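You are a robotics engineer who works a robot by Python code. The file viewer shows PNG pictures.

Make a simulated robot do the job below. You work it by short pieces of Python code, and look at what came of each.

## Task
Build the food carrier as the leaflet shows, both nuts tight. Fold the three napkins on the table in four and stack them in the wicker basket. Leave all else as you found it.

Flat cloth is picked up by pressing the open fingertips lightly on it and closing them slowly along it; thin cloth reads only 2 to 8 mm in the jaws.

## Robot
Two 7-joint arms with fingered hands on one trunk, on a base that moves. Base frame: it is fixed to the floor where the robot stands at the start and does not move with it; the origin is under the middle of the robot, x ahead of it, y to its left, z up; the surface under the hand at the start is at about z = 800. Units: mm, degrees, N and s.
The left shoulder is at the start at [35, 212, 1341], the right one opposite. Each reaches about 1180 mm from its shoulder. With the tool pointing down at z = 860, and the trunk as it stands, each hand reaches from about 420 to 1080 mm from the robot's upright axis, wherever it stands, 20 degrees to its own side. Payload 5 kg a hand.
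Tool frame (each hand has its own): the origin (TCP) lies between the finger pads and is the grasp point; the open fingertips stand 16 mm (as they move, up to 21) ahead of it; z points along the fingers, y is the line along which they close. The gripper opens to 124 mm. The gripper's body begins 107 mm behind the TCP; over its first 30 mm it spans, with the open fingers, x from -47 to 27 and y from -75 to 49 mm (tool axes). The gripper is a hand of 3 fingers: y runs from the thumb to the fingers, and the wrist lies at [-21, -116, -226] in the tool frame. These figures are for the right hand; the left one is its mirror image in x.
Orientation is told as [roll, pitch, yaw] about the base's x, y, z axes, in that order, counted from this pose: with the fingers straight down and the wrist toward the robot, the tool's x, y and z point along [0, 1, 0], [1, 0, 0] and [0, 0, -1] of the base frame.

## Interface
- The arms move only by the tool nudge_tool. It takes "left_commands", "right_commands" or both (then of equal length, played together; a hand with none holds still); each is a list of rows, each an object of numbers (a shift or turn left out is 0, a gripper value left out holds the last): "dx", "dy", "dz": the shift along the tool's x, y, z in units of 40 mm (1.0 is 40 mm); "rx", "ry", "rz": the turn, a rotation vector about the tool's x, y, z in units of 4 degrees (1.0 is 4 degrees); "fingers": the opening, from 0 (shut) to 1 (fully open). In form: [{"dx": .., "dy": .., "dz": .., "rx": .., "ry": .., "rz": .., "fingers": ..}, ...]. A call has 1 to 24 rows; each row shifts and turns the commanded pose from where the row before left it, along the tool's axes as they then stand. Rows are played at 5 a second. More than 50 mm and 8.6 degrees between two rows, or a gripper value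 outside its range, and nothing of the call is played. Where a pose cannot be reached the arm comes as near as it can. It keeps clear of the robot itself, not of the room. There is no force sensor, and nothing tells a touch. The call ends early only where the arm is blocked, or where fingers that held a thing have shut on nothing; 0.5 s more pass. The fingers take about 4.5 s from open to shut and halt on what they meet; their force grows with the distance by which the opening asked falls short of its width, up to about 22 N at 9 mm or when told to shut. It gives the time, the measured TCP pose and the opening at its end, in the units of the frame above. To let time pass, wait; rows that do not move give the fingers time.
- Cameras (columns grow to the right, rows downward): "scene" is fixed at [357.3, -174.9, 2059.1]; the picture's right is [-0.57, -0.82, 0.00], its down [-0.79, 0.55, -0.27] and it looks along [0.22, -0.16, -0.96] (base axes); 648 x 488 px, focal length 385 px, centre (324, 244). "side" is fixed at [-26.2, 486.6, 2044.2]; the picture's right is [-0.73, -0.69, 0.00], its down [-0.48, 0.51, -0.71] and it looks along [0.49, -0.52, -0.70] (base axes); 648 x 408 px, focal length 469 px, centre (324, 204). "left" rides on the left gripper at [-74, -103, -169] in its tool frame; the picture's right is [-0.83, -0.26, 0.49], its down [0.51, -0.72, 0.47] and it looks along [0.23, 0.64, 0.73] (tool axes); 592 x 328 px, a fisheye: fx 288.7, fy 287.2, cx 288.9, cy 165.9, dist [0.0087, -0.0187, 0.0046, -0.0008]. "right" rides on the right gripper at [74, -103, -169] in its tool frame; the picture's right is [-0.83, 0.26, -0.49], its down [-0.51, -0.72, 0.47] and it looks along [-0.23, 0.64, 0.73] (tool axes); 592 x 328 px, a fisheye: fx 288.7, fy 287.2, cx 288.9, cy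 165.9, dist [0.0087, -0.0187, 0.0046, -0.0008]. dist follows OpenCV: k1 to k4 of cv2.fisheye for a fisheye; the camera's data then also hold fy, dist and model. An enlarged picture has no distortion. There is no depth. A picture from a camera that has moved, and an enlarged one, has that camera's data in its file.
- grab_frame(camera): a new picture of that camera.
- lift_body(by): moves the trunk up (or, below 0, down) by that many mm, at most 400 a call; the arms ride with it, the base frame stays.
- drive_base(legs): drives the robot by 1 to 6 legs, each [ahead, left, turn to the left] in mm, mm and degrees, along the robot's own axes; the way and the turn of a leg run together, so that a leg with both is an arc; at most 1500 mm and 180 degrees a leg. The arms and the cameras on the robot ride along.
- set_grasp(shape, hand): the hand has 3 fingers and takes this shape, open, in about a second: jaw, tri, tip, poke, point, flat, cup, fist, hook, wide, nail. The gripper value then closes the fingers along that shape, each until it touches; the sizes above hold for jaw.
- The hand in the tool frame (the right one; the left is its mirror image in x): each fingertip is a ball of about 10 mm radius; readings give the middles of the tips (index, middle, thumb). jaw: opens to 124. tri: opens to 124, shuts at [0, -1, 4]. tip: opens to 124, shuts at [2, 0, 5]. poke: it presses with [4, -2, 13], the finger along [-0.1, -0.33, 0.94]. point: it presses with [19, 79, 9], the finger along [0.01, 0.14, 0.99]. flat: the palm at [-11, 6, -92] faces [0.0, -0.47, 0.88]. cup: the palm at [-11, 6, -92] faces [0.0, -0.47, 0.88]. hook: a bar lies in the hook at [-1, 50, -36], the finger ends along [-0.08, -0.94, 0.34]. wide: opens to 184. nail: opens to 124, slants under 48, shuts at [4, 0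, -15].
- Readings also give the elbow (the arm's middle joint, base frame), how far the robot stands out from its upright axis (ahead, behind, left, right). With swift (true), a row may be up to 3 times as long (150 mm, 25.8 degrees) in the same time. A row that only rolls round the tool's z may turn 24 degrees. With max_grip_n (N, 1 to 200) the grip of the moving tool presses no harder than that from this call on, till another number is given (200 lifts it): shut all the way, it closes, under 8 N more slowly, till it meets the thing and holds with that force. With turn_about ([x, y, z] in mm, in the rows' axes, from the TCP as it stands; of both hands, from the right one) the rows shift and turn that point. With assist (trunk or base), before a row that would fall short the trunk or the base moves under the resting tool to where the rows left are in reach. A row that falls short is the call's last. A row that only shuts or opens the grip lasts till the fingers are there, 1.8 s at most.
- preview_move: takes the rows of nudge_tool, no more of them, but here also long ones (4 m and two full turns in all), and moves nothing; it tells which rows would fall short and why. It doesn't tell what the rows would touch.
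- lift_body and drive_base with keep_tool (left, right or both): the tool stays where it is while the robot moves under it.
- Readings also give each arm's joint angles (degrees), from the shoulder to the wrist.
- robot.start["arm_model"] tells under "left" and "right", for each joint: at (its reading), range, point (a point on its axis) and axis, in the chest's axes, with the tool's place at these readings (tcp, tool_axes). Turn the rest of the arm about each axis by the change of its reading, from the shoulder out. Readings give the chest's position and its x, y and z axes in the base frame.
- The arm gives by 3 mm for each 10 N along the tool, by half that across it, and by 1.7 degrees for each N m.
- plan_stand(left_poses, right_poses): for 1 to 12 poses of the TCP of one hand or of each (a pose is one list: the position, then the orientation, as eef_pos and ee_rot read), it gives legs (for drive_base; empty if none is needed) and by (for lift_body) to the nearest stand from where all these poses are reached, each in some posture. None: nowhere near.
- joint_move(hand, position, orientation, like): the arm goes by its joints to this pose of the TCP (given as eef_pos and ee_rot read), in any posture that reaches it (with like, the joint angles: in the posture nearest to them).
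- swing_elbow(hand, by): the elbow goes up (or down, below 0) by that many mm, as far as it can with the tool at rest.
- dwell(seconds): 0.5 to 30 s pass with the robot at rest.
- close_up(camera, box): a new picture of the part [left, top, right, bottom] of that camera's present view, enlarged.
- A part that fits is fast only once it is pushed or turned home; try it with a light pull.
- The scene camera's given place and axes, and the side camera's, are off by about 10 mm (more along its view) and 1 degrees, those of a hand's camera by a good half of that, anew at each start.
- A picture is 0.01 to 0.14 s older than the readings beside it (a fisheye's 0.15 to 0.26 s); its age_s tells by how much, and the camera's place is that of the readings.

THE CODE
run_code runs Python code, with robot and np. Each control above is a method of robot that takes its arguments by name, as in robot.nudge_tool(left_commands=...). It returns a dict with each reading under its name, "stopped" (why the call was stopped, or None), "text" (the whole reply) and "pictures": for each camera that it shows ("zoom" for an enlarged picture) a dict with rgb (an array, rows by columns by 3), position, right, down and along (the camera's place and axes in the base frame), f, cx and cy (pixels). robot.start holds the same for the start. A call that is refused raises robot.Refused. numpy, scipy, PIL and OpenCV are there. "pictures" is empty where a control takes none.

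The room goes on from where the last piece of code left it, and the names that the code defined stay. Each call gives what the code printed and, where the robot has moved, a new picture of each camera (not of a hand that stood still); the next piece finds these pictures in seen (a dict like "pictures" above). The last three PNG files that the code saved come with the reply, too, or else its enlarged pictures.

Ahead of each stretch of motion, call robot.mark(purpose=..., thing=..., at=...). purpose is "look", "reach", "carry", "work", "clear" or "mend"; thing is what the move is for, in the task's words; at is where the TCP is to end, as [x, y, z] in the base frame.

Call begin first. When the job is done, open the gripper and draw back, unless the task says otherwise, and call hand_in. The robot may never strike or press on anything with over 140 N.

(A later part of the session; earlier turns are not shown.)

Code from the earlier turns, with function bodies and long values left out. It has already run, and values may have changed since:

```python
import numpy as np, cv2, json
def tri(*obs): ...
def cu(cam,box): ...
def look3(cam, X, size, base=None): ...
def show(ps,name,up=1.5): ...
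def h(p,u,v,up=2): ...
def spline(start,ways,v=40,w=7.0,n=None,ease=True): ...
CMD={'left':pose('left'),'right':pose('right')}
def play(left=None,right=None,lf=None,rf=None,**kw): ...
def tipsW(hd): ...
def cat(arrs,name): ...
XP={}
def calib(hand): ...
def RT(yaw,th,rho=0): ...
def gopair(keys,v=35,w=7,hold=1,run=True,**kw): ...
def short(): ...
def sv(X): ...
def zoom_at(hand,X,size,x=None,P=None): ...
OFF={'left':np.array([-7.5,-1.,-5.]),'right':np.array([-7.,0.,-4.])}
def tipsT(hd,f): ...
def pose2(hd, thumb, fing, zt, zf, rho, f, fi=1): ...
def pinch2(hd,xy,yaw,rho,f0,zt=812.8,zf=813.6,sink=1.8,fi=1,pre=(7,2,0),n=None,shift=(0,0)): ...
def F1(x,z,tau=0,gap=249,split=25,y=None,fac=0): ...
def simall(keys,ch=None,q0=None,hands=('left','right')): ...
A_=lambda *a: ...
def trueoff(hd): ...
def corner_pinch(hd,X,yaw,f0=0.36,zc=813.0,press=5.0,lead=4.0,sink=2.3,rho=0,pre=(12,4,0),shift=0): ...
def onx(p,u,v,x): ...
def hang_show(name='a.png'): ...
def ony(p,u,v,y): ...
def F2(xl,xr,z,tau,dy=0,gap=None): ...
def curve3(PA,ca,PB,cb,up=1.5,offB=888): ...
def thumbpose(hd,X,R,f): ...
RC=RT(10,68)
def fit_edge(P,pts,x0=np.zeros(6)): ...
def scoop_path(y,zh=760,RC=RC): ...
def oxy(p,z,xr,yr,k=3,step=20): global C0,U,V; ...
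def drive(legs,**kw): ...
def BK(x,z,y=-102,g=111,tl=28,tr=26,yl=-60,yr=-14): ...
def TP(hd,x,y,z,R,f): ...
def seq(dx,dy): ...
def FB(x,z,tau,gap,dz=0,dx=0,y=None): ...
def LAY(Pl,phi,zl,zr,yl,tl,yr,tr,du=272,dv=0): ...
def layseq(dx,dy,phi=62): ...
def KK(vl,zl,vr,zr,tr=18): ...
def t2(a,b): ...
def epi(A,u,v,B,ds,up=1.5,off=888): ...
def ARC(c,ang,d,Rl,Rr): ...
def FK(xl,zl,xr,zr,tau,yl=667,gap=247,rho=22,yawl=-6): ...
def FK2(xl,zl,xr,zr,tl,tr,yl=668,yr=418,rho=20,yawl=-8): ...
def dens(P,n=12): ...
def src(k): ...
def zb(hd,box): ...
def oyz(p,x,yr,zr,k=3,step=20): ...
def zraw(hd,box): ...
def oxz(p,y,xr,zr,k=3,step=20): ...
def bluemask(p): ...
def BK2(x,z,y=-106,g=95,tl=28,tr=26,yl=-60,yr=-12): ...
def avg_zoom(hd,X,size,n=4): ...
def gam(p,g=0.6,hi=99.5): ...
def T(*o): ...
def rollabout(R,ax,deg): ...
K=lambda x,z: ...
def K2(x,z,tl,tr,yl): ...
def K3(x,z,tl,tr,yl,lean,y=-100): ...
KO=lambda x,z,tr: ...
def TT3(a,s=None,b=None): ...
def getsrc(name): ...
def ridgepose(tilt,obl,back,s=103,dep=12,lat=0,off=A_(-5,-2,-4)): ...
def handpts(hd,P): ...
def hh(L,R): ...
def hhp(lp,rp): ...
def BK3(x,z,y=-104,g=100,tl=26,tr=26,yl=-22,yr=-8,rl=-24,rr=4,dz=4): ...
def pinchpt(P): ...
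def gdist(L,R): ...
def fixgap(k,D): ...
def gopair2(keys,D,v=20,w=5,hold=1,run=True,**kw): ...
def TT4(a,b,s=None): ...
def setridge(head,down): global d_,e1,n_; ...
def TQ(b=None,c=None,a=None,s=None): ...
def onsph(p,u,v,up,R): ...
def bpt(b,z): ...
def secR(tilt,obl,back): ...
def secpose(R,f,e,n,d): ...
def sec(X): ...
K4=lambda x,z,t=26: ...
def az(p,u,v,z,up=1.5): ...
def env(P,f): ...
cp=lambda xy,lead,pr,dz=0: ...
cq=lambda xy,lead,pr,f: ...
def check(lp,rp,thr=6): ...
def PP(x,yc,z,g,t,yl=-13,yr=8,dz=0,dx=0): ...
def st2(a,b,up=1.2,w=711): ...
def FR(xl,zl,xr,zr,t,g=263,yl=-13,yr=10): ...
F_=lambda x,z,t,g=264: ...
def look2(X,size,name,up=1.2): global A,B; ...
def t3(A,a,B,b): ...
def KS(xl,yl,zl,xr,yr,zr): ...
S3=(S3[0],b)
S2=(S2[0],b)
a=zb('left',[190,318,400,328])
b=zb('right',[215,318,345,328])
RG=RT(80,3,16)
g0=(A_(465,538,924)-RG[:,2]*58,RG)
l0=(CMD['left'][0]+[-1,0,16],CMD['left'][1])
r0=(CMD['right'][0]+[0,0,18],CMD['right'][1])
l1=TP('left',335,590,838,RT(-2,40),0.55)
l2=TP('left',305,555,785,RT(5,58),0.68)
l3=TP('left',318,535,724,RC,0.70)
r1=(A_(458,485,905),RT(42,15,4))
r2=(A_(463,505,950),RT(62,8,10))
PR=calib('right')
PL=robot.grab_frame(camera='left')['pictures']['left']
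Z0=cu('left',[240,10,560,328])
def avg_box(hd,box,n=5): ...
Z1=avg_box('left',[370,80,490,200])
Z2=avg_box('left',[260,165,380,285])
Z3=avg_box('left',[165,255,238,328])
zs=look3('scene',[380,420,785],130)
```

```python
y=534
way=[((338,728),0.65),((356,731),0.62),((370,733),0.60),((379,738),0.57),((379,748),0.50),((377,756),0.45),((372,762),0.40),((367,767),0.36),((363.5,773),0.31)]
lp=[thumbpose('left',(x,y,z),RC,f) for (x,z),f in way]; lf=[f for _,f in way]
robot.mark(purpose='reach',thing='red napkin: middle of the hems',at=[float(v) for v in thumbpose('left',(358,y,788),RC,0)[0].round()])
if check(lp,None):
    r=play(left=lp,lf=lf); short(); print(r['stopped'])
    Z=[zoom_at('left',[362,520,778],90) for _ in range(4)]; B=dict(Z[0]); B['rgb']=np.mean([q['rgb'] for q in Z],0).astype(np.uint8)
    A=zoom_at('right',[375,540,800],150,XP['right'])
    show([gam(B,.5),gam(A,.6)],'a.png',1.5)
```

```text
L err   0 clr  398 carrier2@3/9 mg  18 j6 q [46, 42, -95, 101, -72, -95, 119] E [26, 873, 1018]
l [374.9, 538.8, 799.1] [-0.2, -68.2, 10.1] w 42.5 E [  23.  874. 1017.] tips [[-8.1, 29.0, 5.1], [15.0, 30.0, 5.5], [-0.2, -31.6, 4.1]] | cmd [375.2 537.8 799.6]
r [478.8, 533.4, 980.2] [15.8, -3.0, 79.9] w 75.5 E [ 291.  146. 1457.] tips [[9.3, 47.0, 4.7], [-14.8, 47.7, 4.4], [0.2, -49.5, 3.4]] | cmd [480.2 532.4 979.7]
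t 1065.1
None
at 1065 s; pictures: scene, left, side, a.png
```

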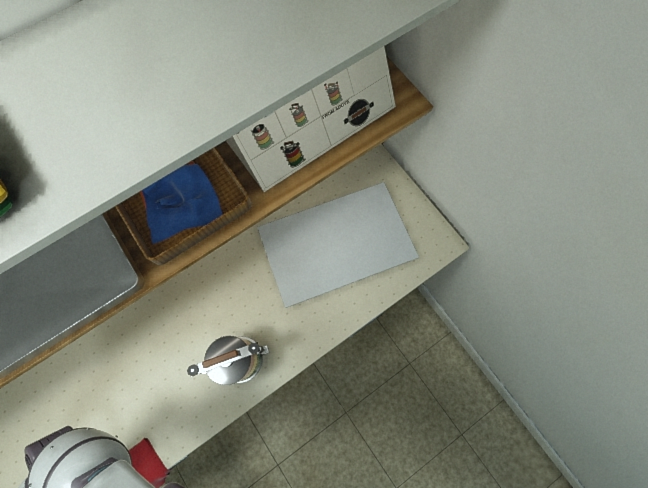

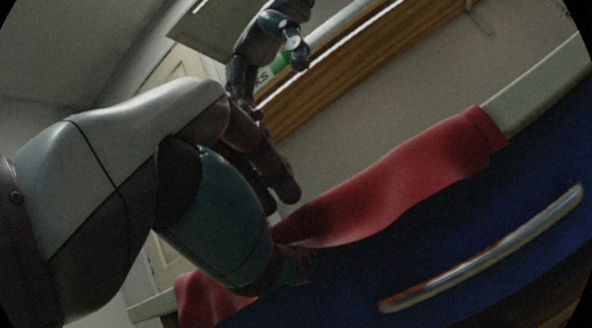

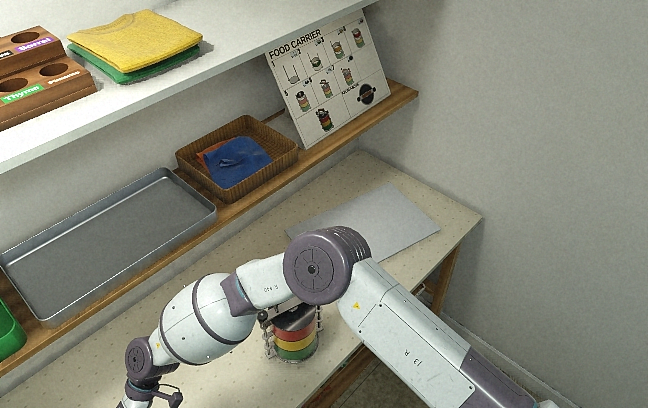

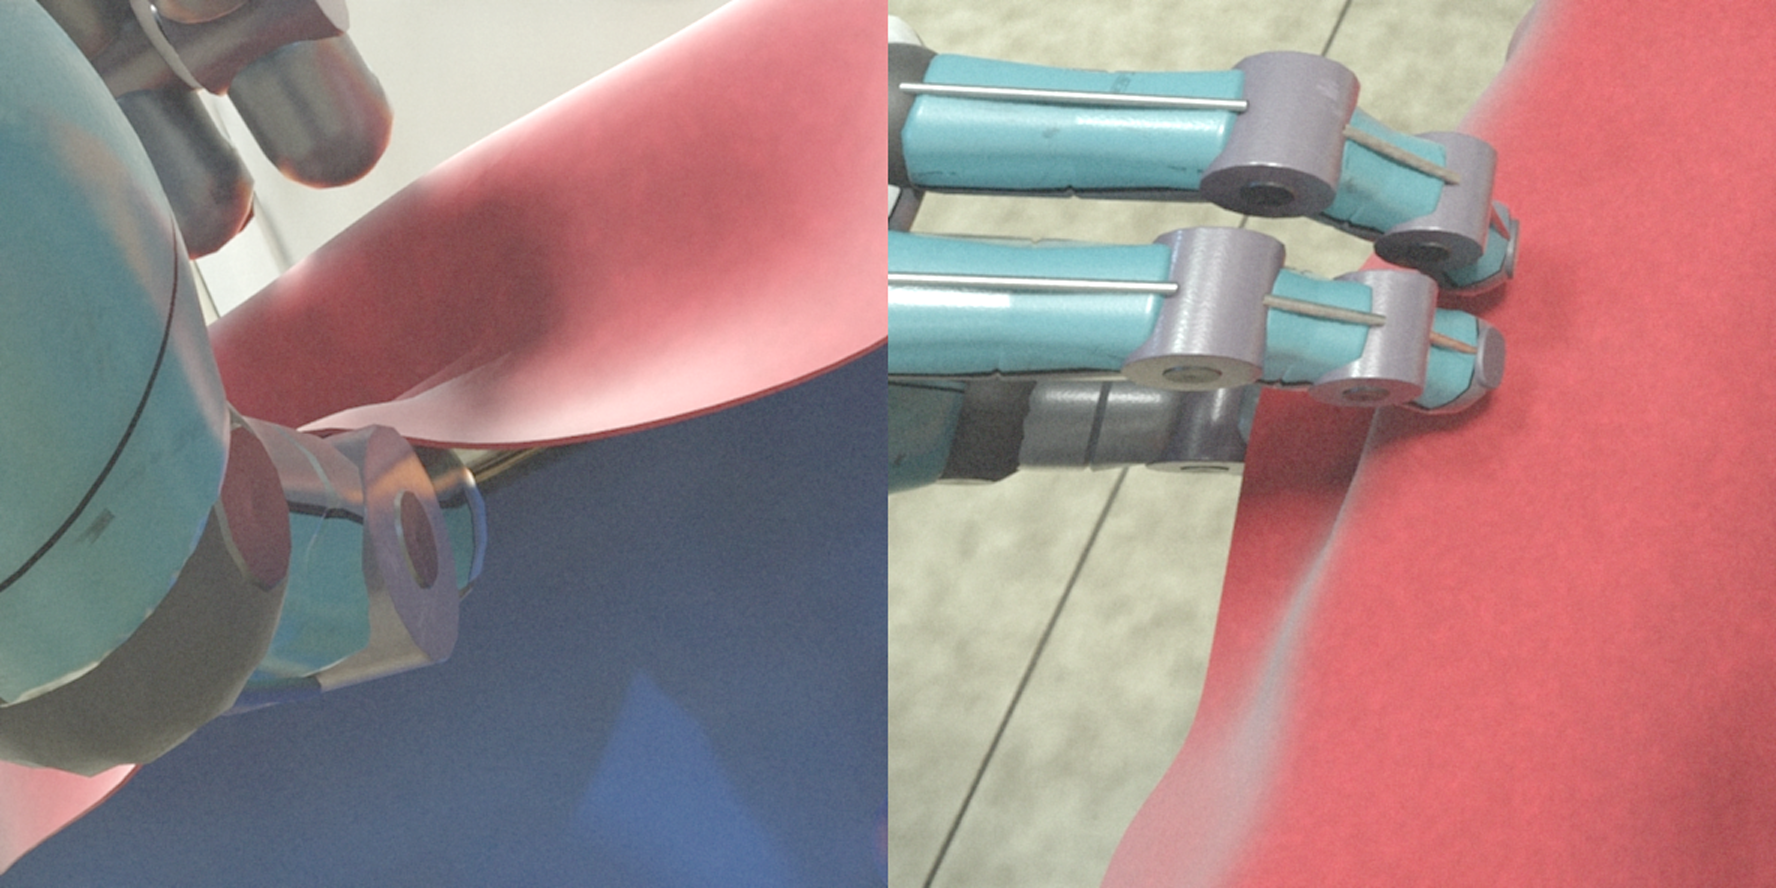

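```python
Z1=avg_box('left',[285,220,335,270],8); Z2=avg_box('left',[270,175,390,295],5)
show([gam(Z1,.45),gam(Z2,.45)],'a.png',1.5)
cat([oyz(Z2,376,(470,570),(740,820),k=9,step=10)],'b.png'); print(Z2['position'],tipsW('left'))
```

```text
[194.8 433.3 766.2] [[391.56 533.52 824.14]
 [388.32 556.41 824.89]
 [367.13 537.2  768.24]]
at 1065 s; pictures: a.png, b.png
```

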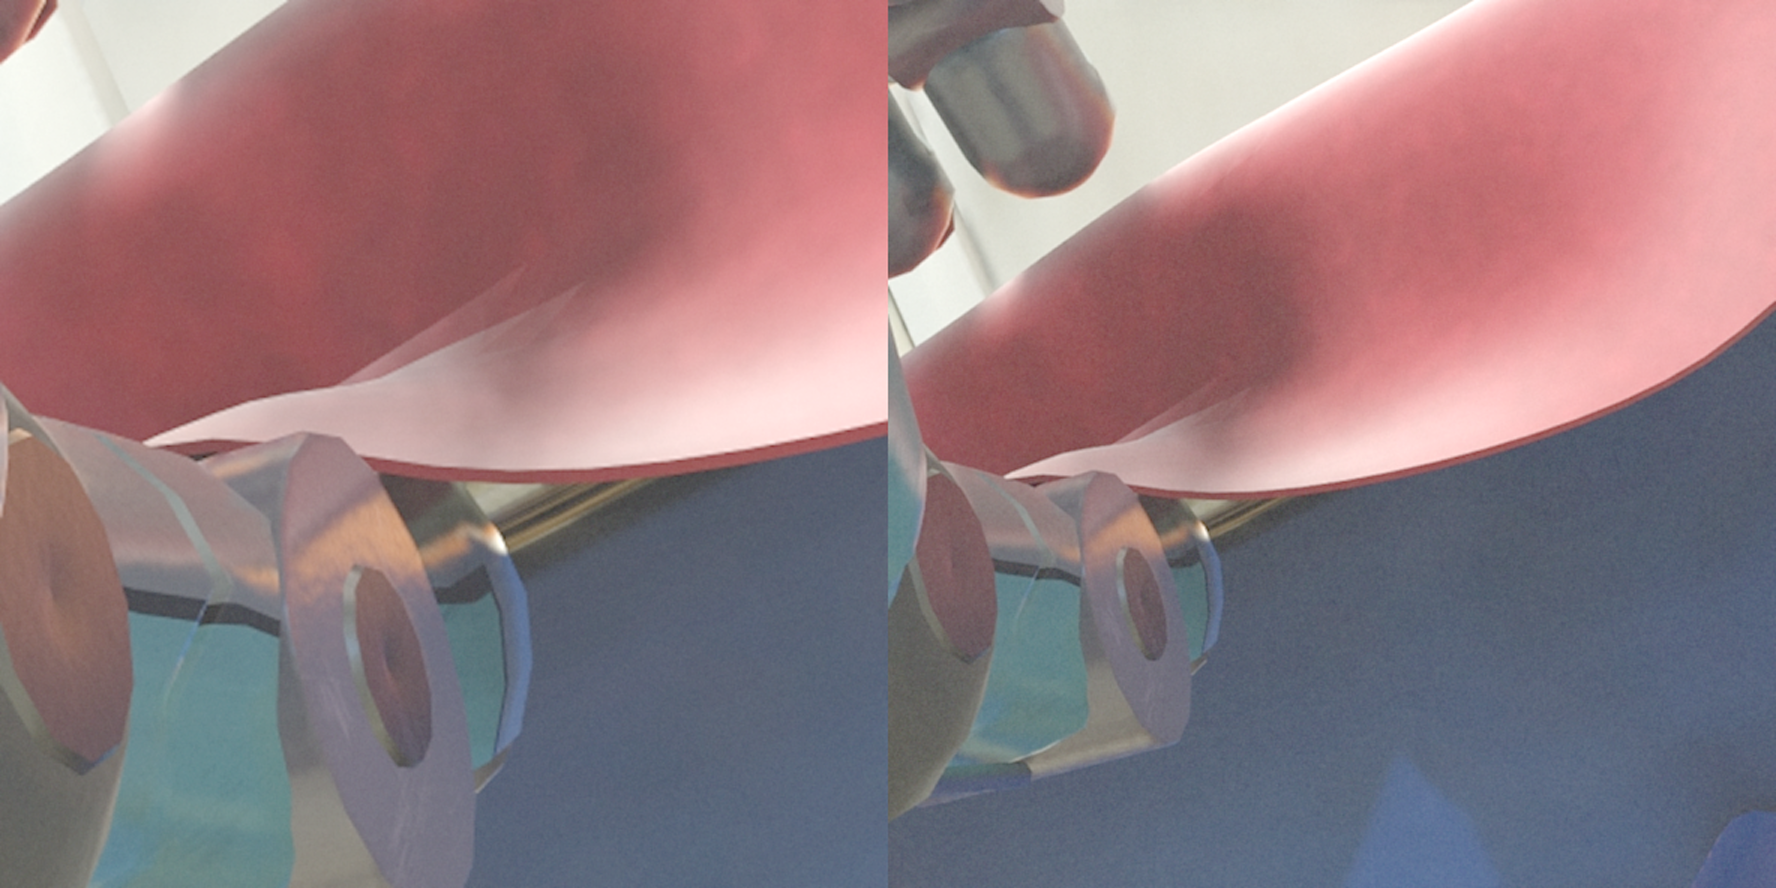

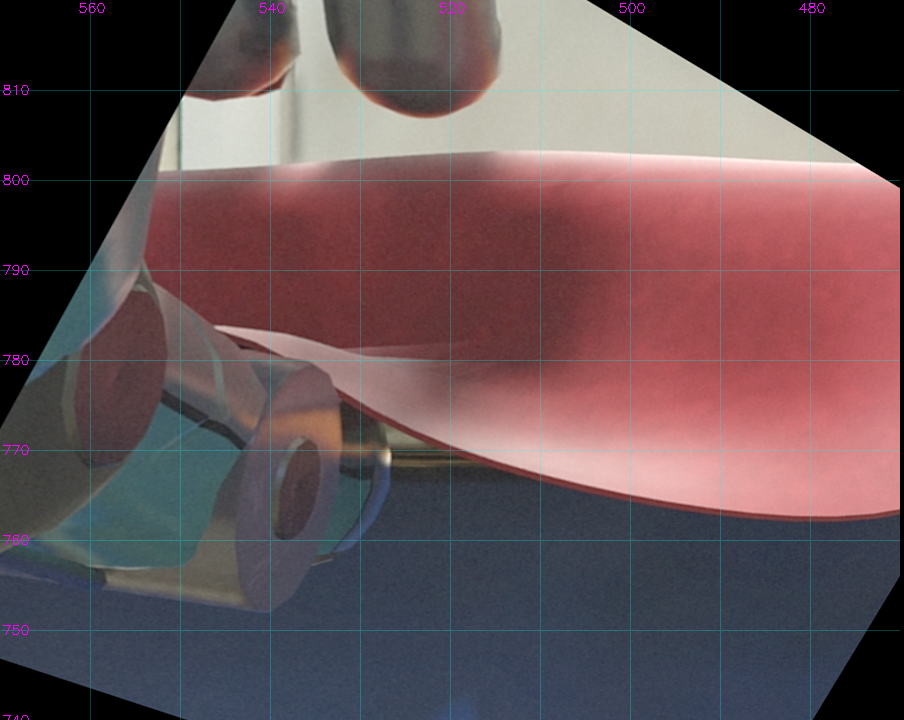

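```python
y=534
way=[((363.5,779),0.27),((363,784),0.23),((363,788),0.19),((363,791),0.15),((363,793),0.11),((363,793),0.07),((363,793),0.04)]
lp=[thumbpose('left',(x,y,z),RC,f) for (x,z),f in way]; lf=[f for _,f in way][:-1]+[0.0]
lp+=[lp[-1]]*2
r=play(left=lp,lf=lf); short()
robot.mark(purpose='work',thing='red napkin: second fold',at=[372,539,850])
l1=(CMD['left'][0]+[-2,0,18],CMD['left'][1]); l2=(A_(372,539,850),RT(10,66))
lp=spline(CMD['left'],[l1,l2],v=10)
if check(lp,None):
    r=play(left=lp+[lp[-1]]*2); short()
    Z2=avg_box('left',[250,150,470,328],4); A=zoom_at('right',[400,545,820],200,XP['right'])
    show([gam(Z2,.45),gam(A,.6)],'a.png',1.5)
```

```text
l [368.4, 537.9, 803.8] [-0.3, -68.2, 10.2] w 6.8 E [  23.  876. 1019.] tips [[-8.6, 11.5, 3.9], [14.7, 10.0, 2.4], [-1.5, -7.6, 2.1]] | cmd [368.5 536.7 804.1]
r [478.7, 533.4, 980.1] [15.8, -3.0, 79.9] w 75.5 E [ 291.  146. 1457.] tips [[9.3, 47.0, 4.7], [-14.8, 47.7, 4.4], [0.2, -49.5, 3.4]] | cmd [480.2 532.4 979.7]
t 1068.4
L err   0 clr  411 carrier2@5/6 mg  19 j6 q [48, 46, -94, 110, -69, -94, 113] E [26, 897, 1041]
l [371.9, 540.1, 849.8] [-0.1, -66.3, 10.0] w 5.1 E [  25.  898. 1041.] tips [[-8.3, 10.7, 4.1], [16.2, 9.6, 2.9], [-0.9, -7.4, 1.7]] | cmd [372. 539. 850.]
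r [479.0, 533.4, 980.7] [15.8, -3.0, 79.9] w 75.5 E [ 291.  146. 1457.] tips [[9.3, 47.0, 4.7], [-14.8, 47.7, 4.4], [0.2, -49.5, 3.4]] | cmd [480.2 532.4 979.7]
t 1070.1
at 1070 s; pictures: scene, left, side, a.png
```

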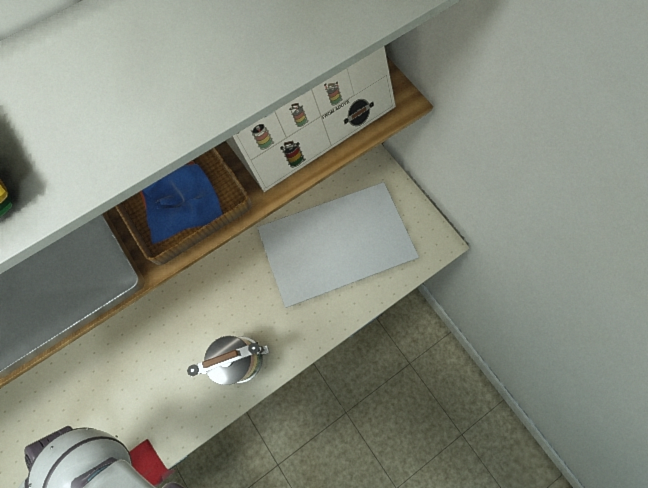

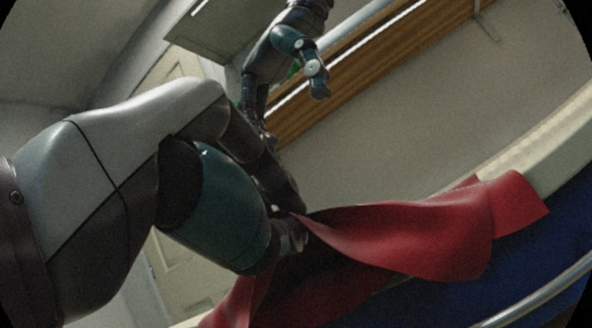

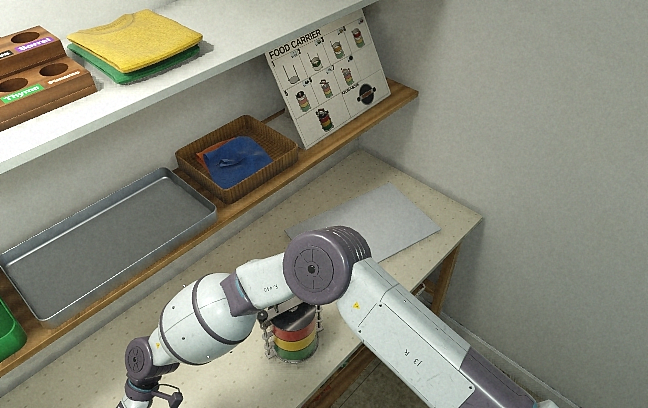

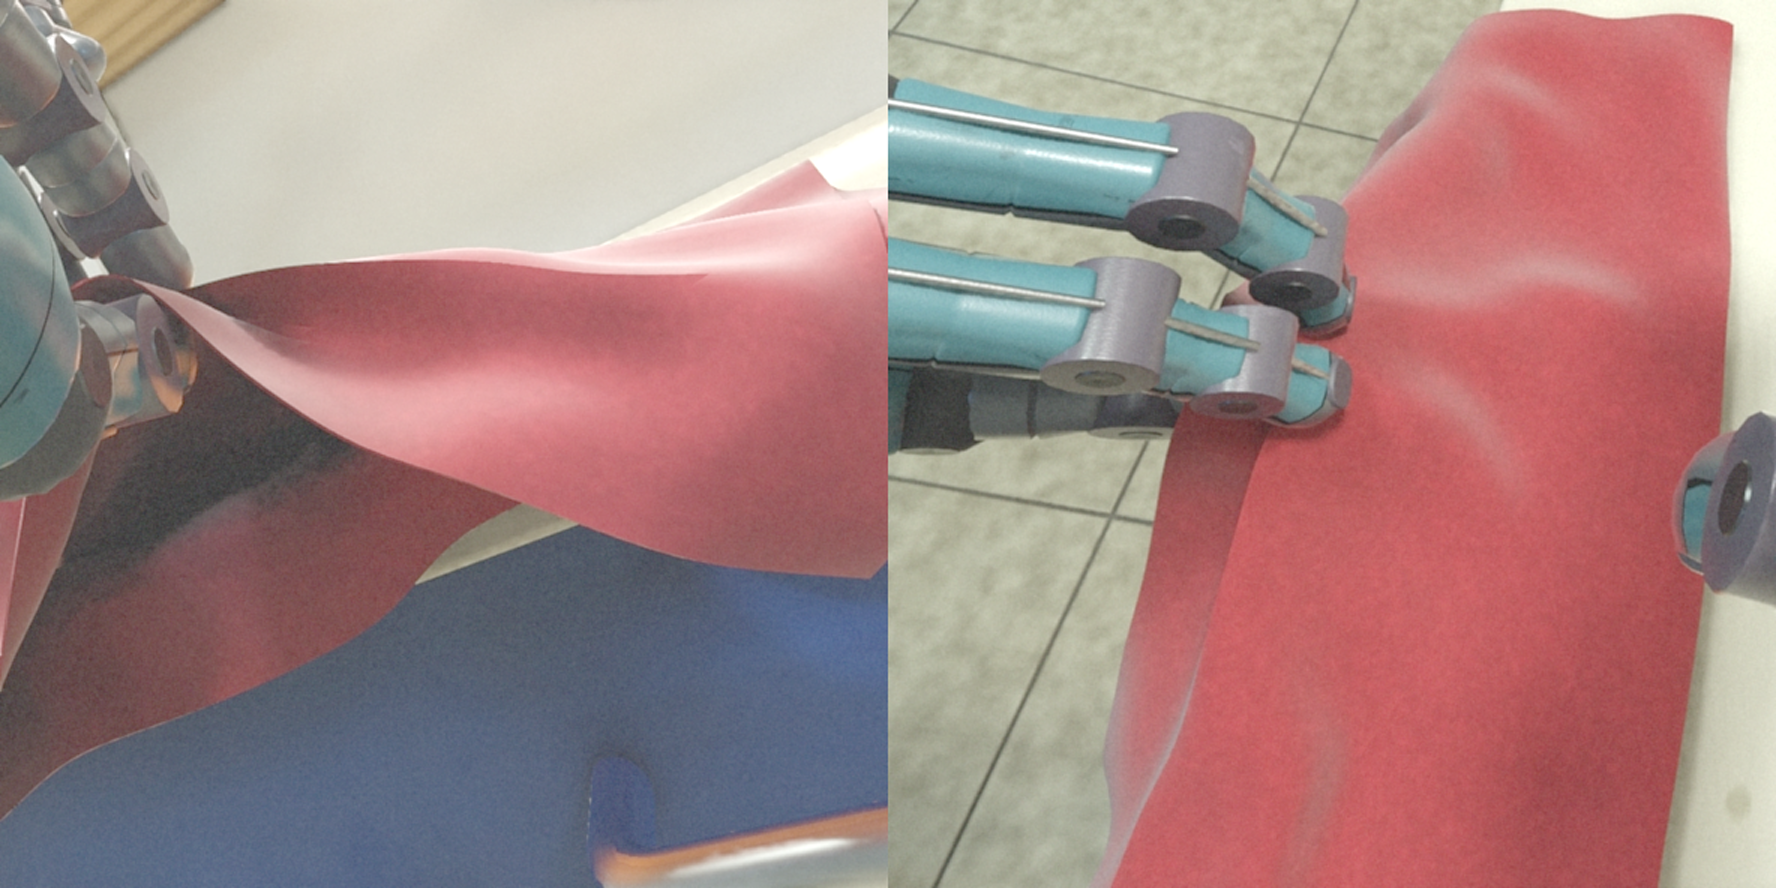

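```python
Zw=avg_box('left',[200,10,560,328],3); Zl=avg_box('left',[170,318,420,328],3)
cat([oyz(Zw,370,(360,740),(720,870),k=4)],'a.png'); cat([oyz(Zl,370,(360,740),(720,870),k=4)],'b.png'); print(Zw['position'])
show([gam(Zl,.45),gam(Zw,.45)],'c.png',1.5)
```

```text
[190.8 434.5 823.2]
at 1070 s; pictures: a.png, b.png, c.png
```

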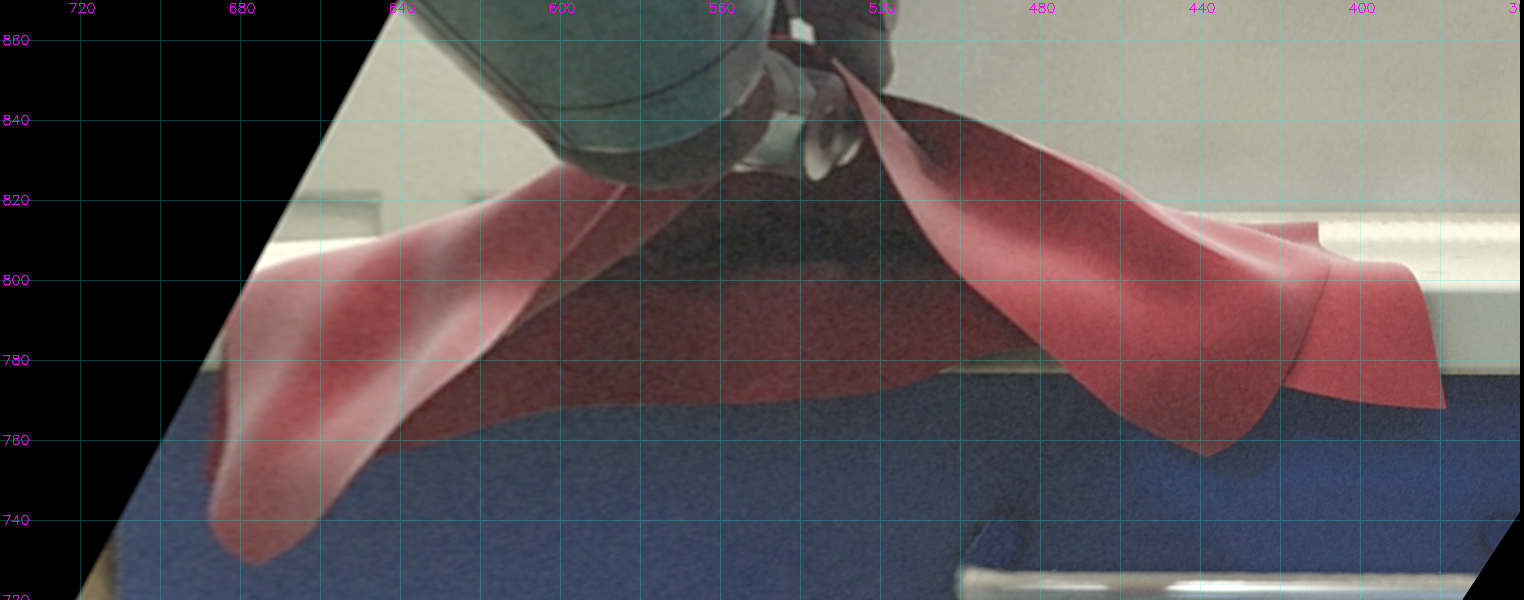

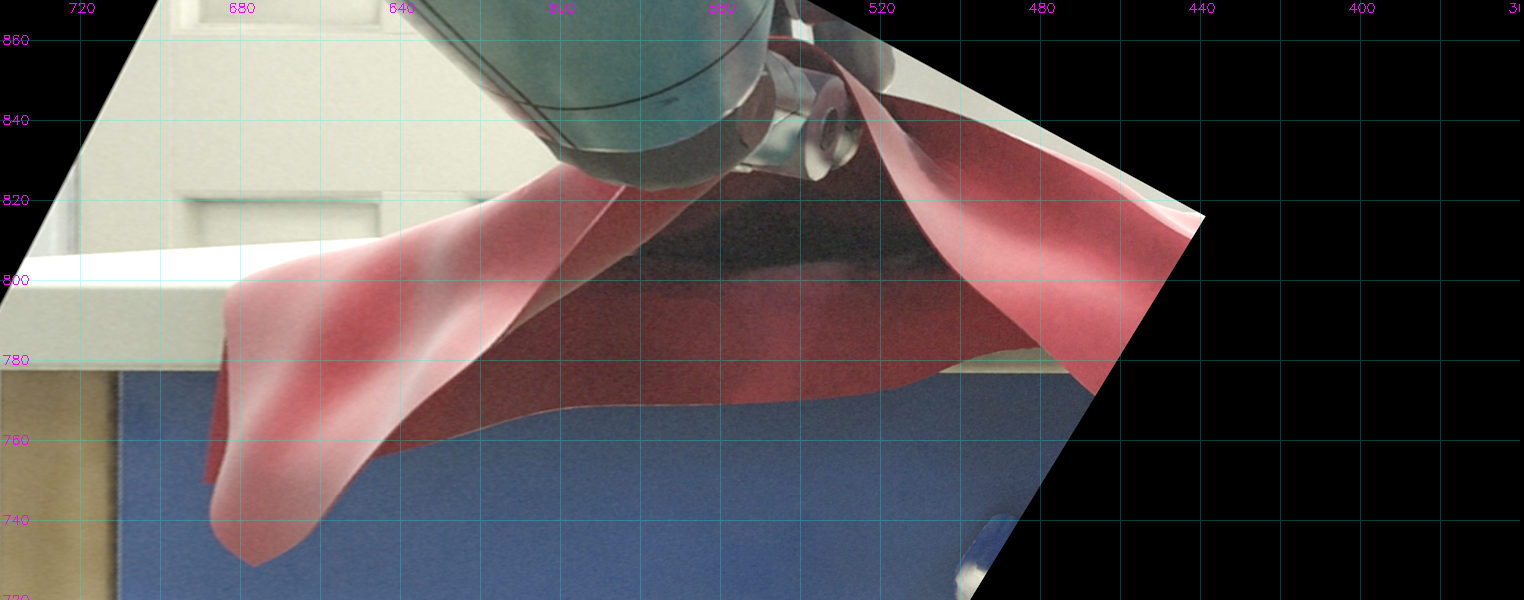

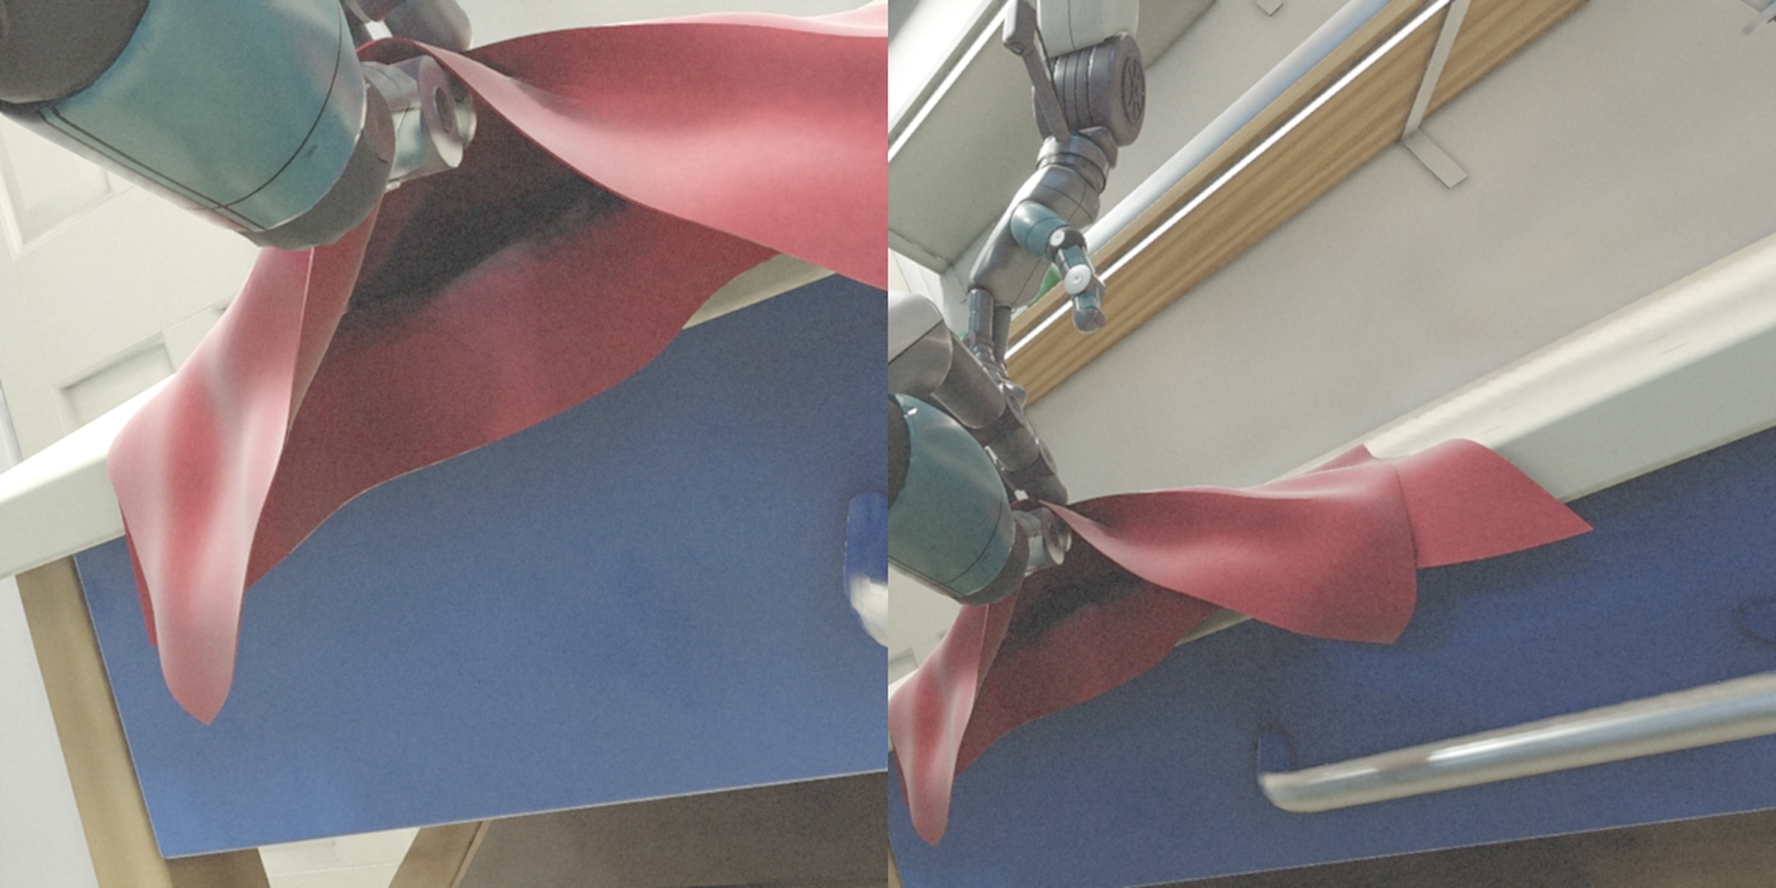

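```python
y=531
l1=thumbpose('left',(364,y+1,815),RT(10,67),0.0); l2=thumbpose('left',(364,y,796),RC,0.0)
lp=spline(CMD['left'],[l1,l2],v=12); lf=[None]*len(lp)
for f in np.linspace(0,0.63,15)[1:]:
    d=f*124+21; z=min(796,827-0.927*d); x=362 if z>750 else 362+(750-z)*0.35
    lp.append(thumbpose('left',(x,y,z),RC,f)); lf.append(f)
way=[((378,733),0.64),((386,736),0.62),((387,745),0.57),((387,754),0.52),((387,761),0.47),((386,765),0.43),((380,765),0.41),((373,765.5),0.40),((367,768.5),0.37),((363.5,775),0.32),((363,781),0.28)]
lp+=[thumbpose('left',(x,y,z),RC,f) for (x,z),f in way]; lf+=[f for _,f in way]
robot.mark(purpose='mend',thing='red napkin: take both hems at the middle',at=[float(v) for v in thumbpose('left',(363,y,793),RC,0)[0].round()])
n=len(lp)-len(way); print(len(lp),n)
if check(lp,None):
    r=play(left=lp[:n+1],lf=lf[:n+1]); short(); print(r['stopped'])
    LP,LF=lp[n+1:],lf[n+1:]
    Zw=avg_box('left',[200,10,560,328],2)
    cat([oyz(Zw,370,(360,640),(720,850),k=5)],'b.png'); print(Zw['position'])
    A=zoom_at('right',[400,545,820],200,XP['right']); show([gam(Zw,.45),gam(A,.6)],'a.png',1.5)
```

```text
30 19
L err   0 clr  390 carrier2@22/30 mg  19 j6 q [46, 43, -95, 102, -72, -95, 118] E [26, 875, 1019]
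l [396.9, 537.6, 777.8] [-0.2, -67.9, 10.2] w 67.7 E [  33.  860. 1010.] tips [[-7.8, 45.7, 5.3], [16.5, 47.2, 4.8], [-0.5, -43.2, 4.7]] | cmd [397.3 536.1 778.6]
r [480.4, 533.4, 979.8] [15.8, -3.0, 79.9] w 75.5 E [ 292.  146. 1457.] tips [[9.3, 47.0, 4.7], [-14.8, 47.7, 4.4], [0.2, -49.5, 3.4]] | cmd [480.2 532.4 979.7]
t 1074.6
None
[216.5 431.7 746.5]
at 1075 s; pictures: scene, left, side, b.png, a.png
```

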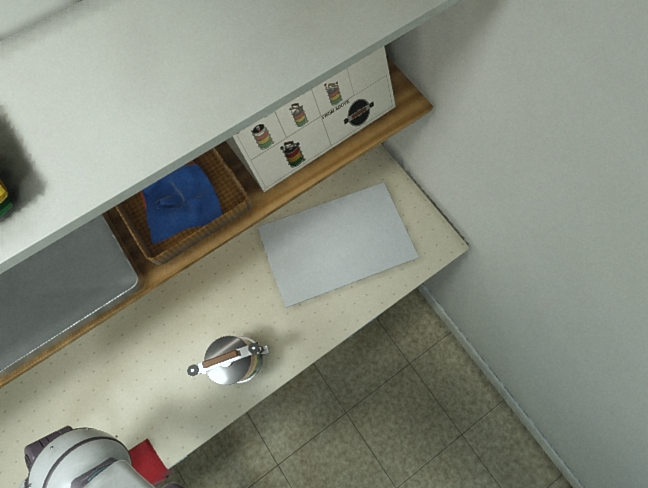

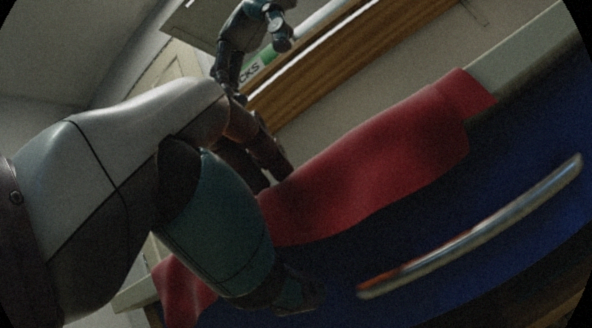

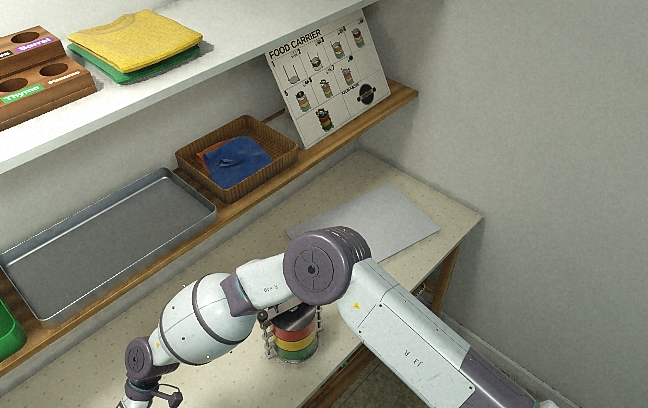

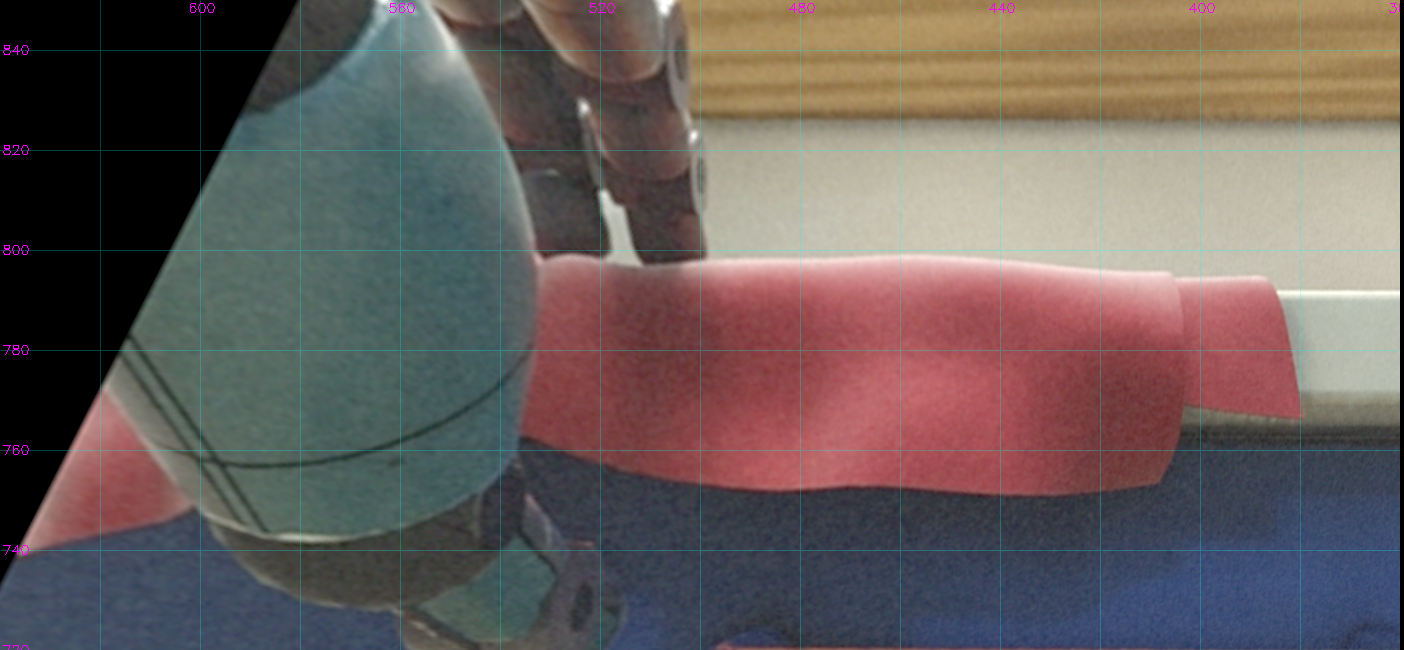

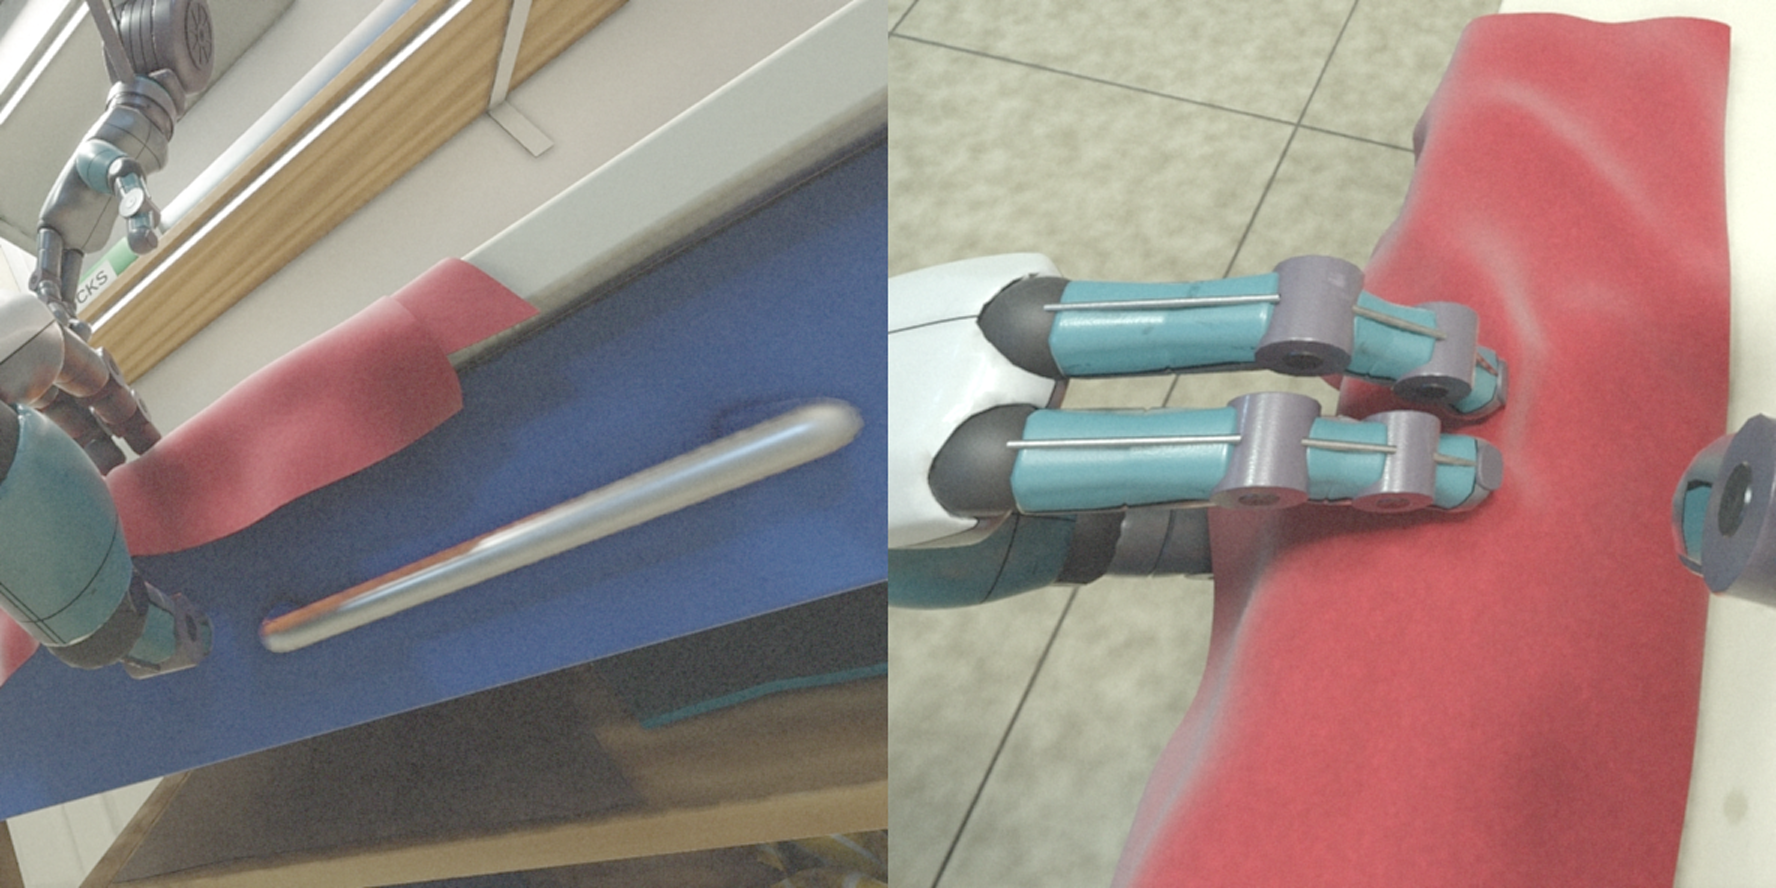

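```python
g=robot.grab_frame(camera='left'); print(g['text'][:900]); print(tipsW('left')+OFF['left']); print(LF, [tipsT('left',f).round(1).tolist() for f in (0.55,0.64)])
```

```text
taken
[[415.51 531.31 821.16]
 [411.39 555.26 822.7 ]
 [380.78 532.48 739.01]]
[0.62, 0.57, 0.52, 0.47, 0.43, 0.41, 0.4, 0.37, 0.32, 0.28] [[[-8.5, 43.8, 4.8], [16.0, 44.4, 4.8], [0.0, -45.1, 4.3]], [[-8.5, 49.4, 4.8], [16.0, 49.9, 4.8], [0.0, -50.6, 4.3]]]
at 1075 s; pictures: none, as the robot has not moved
```

```python
r=play(left=LP,lf=LF); short(); print(r['stopped'],tipsW('left')+OFF['left'])
Z1=avg_box('left',[280,205,350,275],6); Z2=avg_box('left',[260,165,400,305],4)
show([gam(Z1,.45),gam(Z2,.45)],'a.png',1.5)
cat([oyz(Z2,376,(470,570),(740,820),k=9,step=10)],'b.png')
A=zoom_at('right',[375,540,800],130,XP['right']); show([gam(A,.6)],'c.png',1.3)
```

```text
l [373.2, 536.2, 805.3] [-0.1, -67.8, 10.1] w 35.7 E [  25.  876. 1019.] tips [[-8.1, 26.4, 4.8], [16.4, 26.5, 4.8], [-0.4, -26.7, 3.4]] | cmd [374.  534.6 805.9]
r [479.4, 533.4, 980.1] [15.8, -3.0, 79.9] w 75.5 E [ 292.  146. 1457.] tips [[9.3, 47.0, 4.7], [-14.8, 47.7, 4.4], [0.2, -49.5, 3.4]] | cmd [480.2 532.4 979.7]
t 1077.6
None [[384.3  528.24 830.93]
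 [380.08 552.38 831.01]
 [361.94 532.08 782.29]]
at 1078 s; pictures: scene, left, side, a.png, b.png, c.png
```

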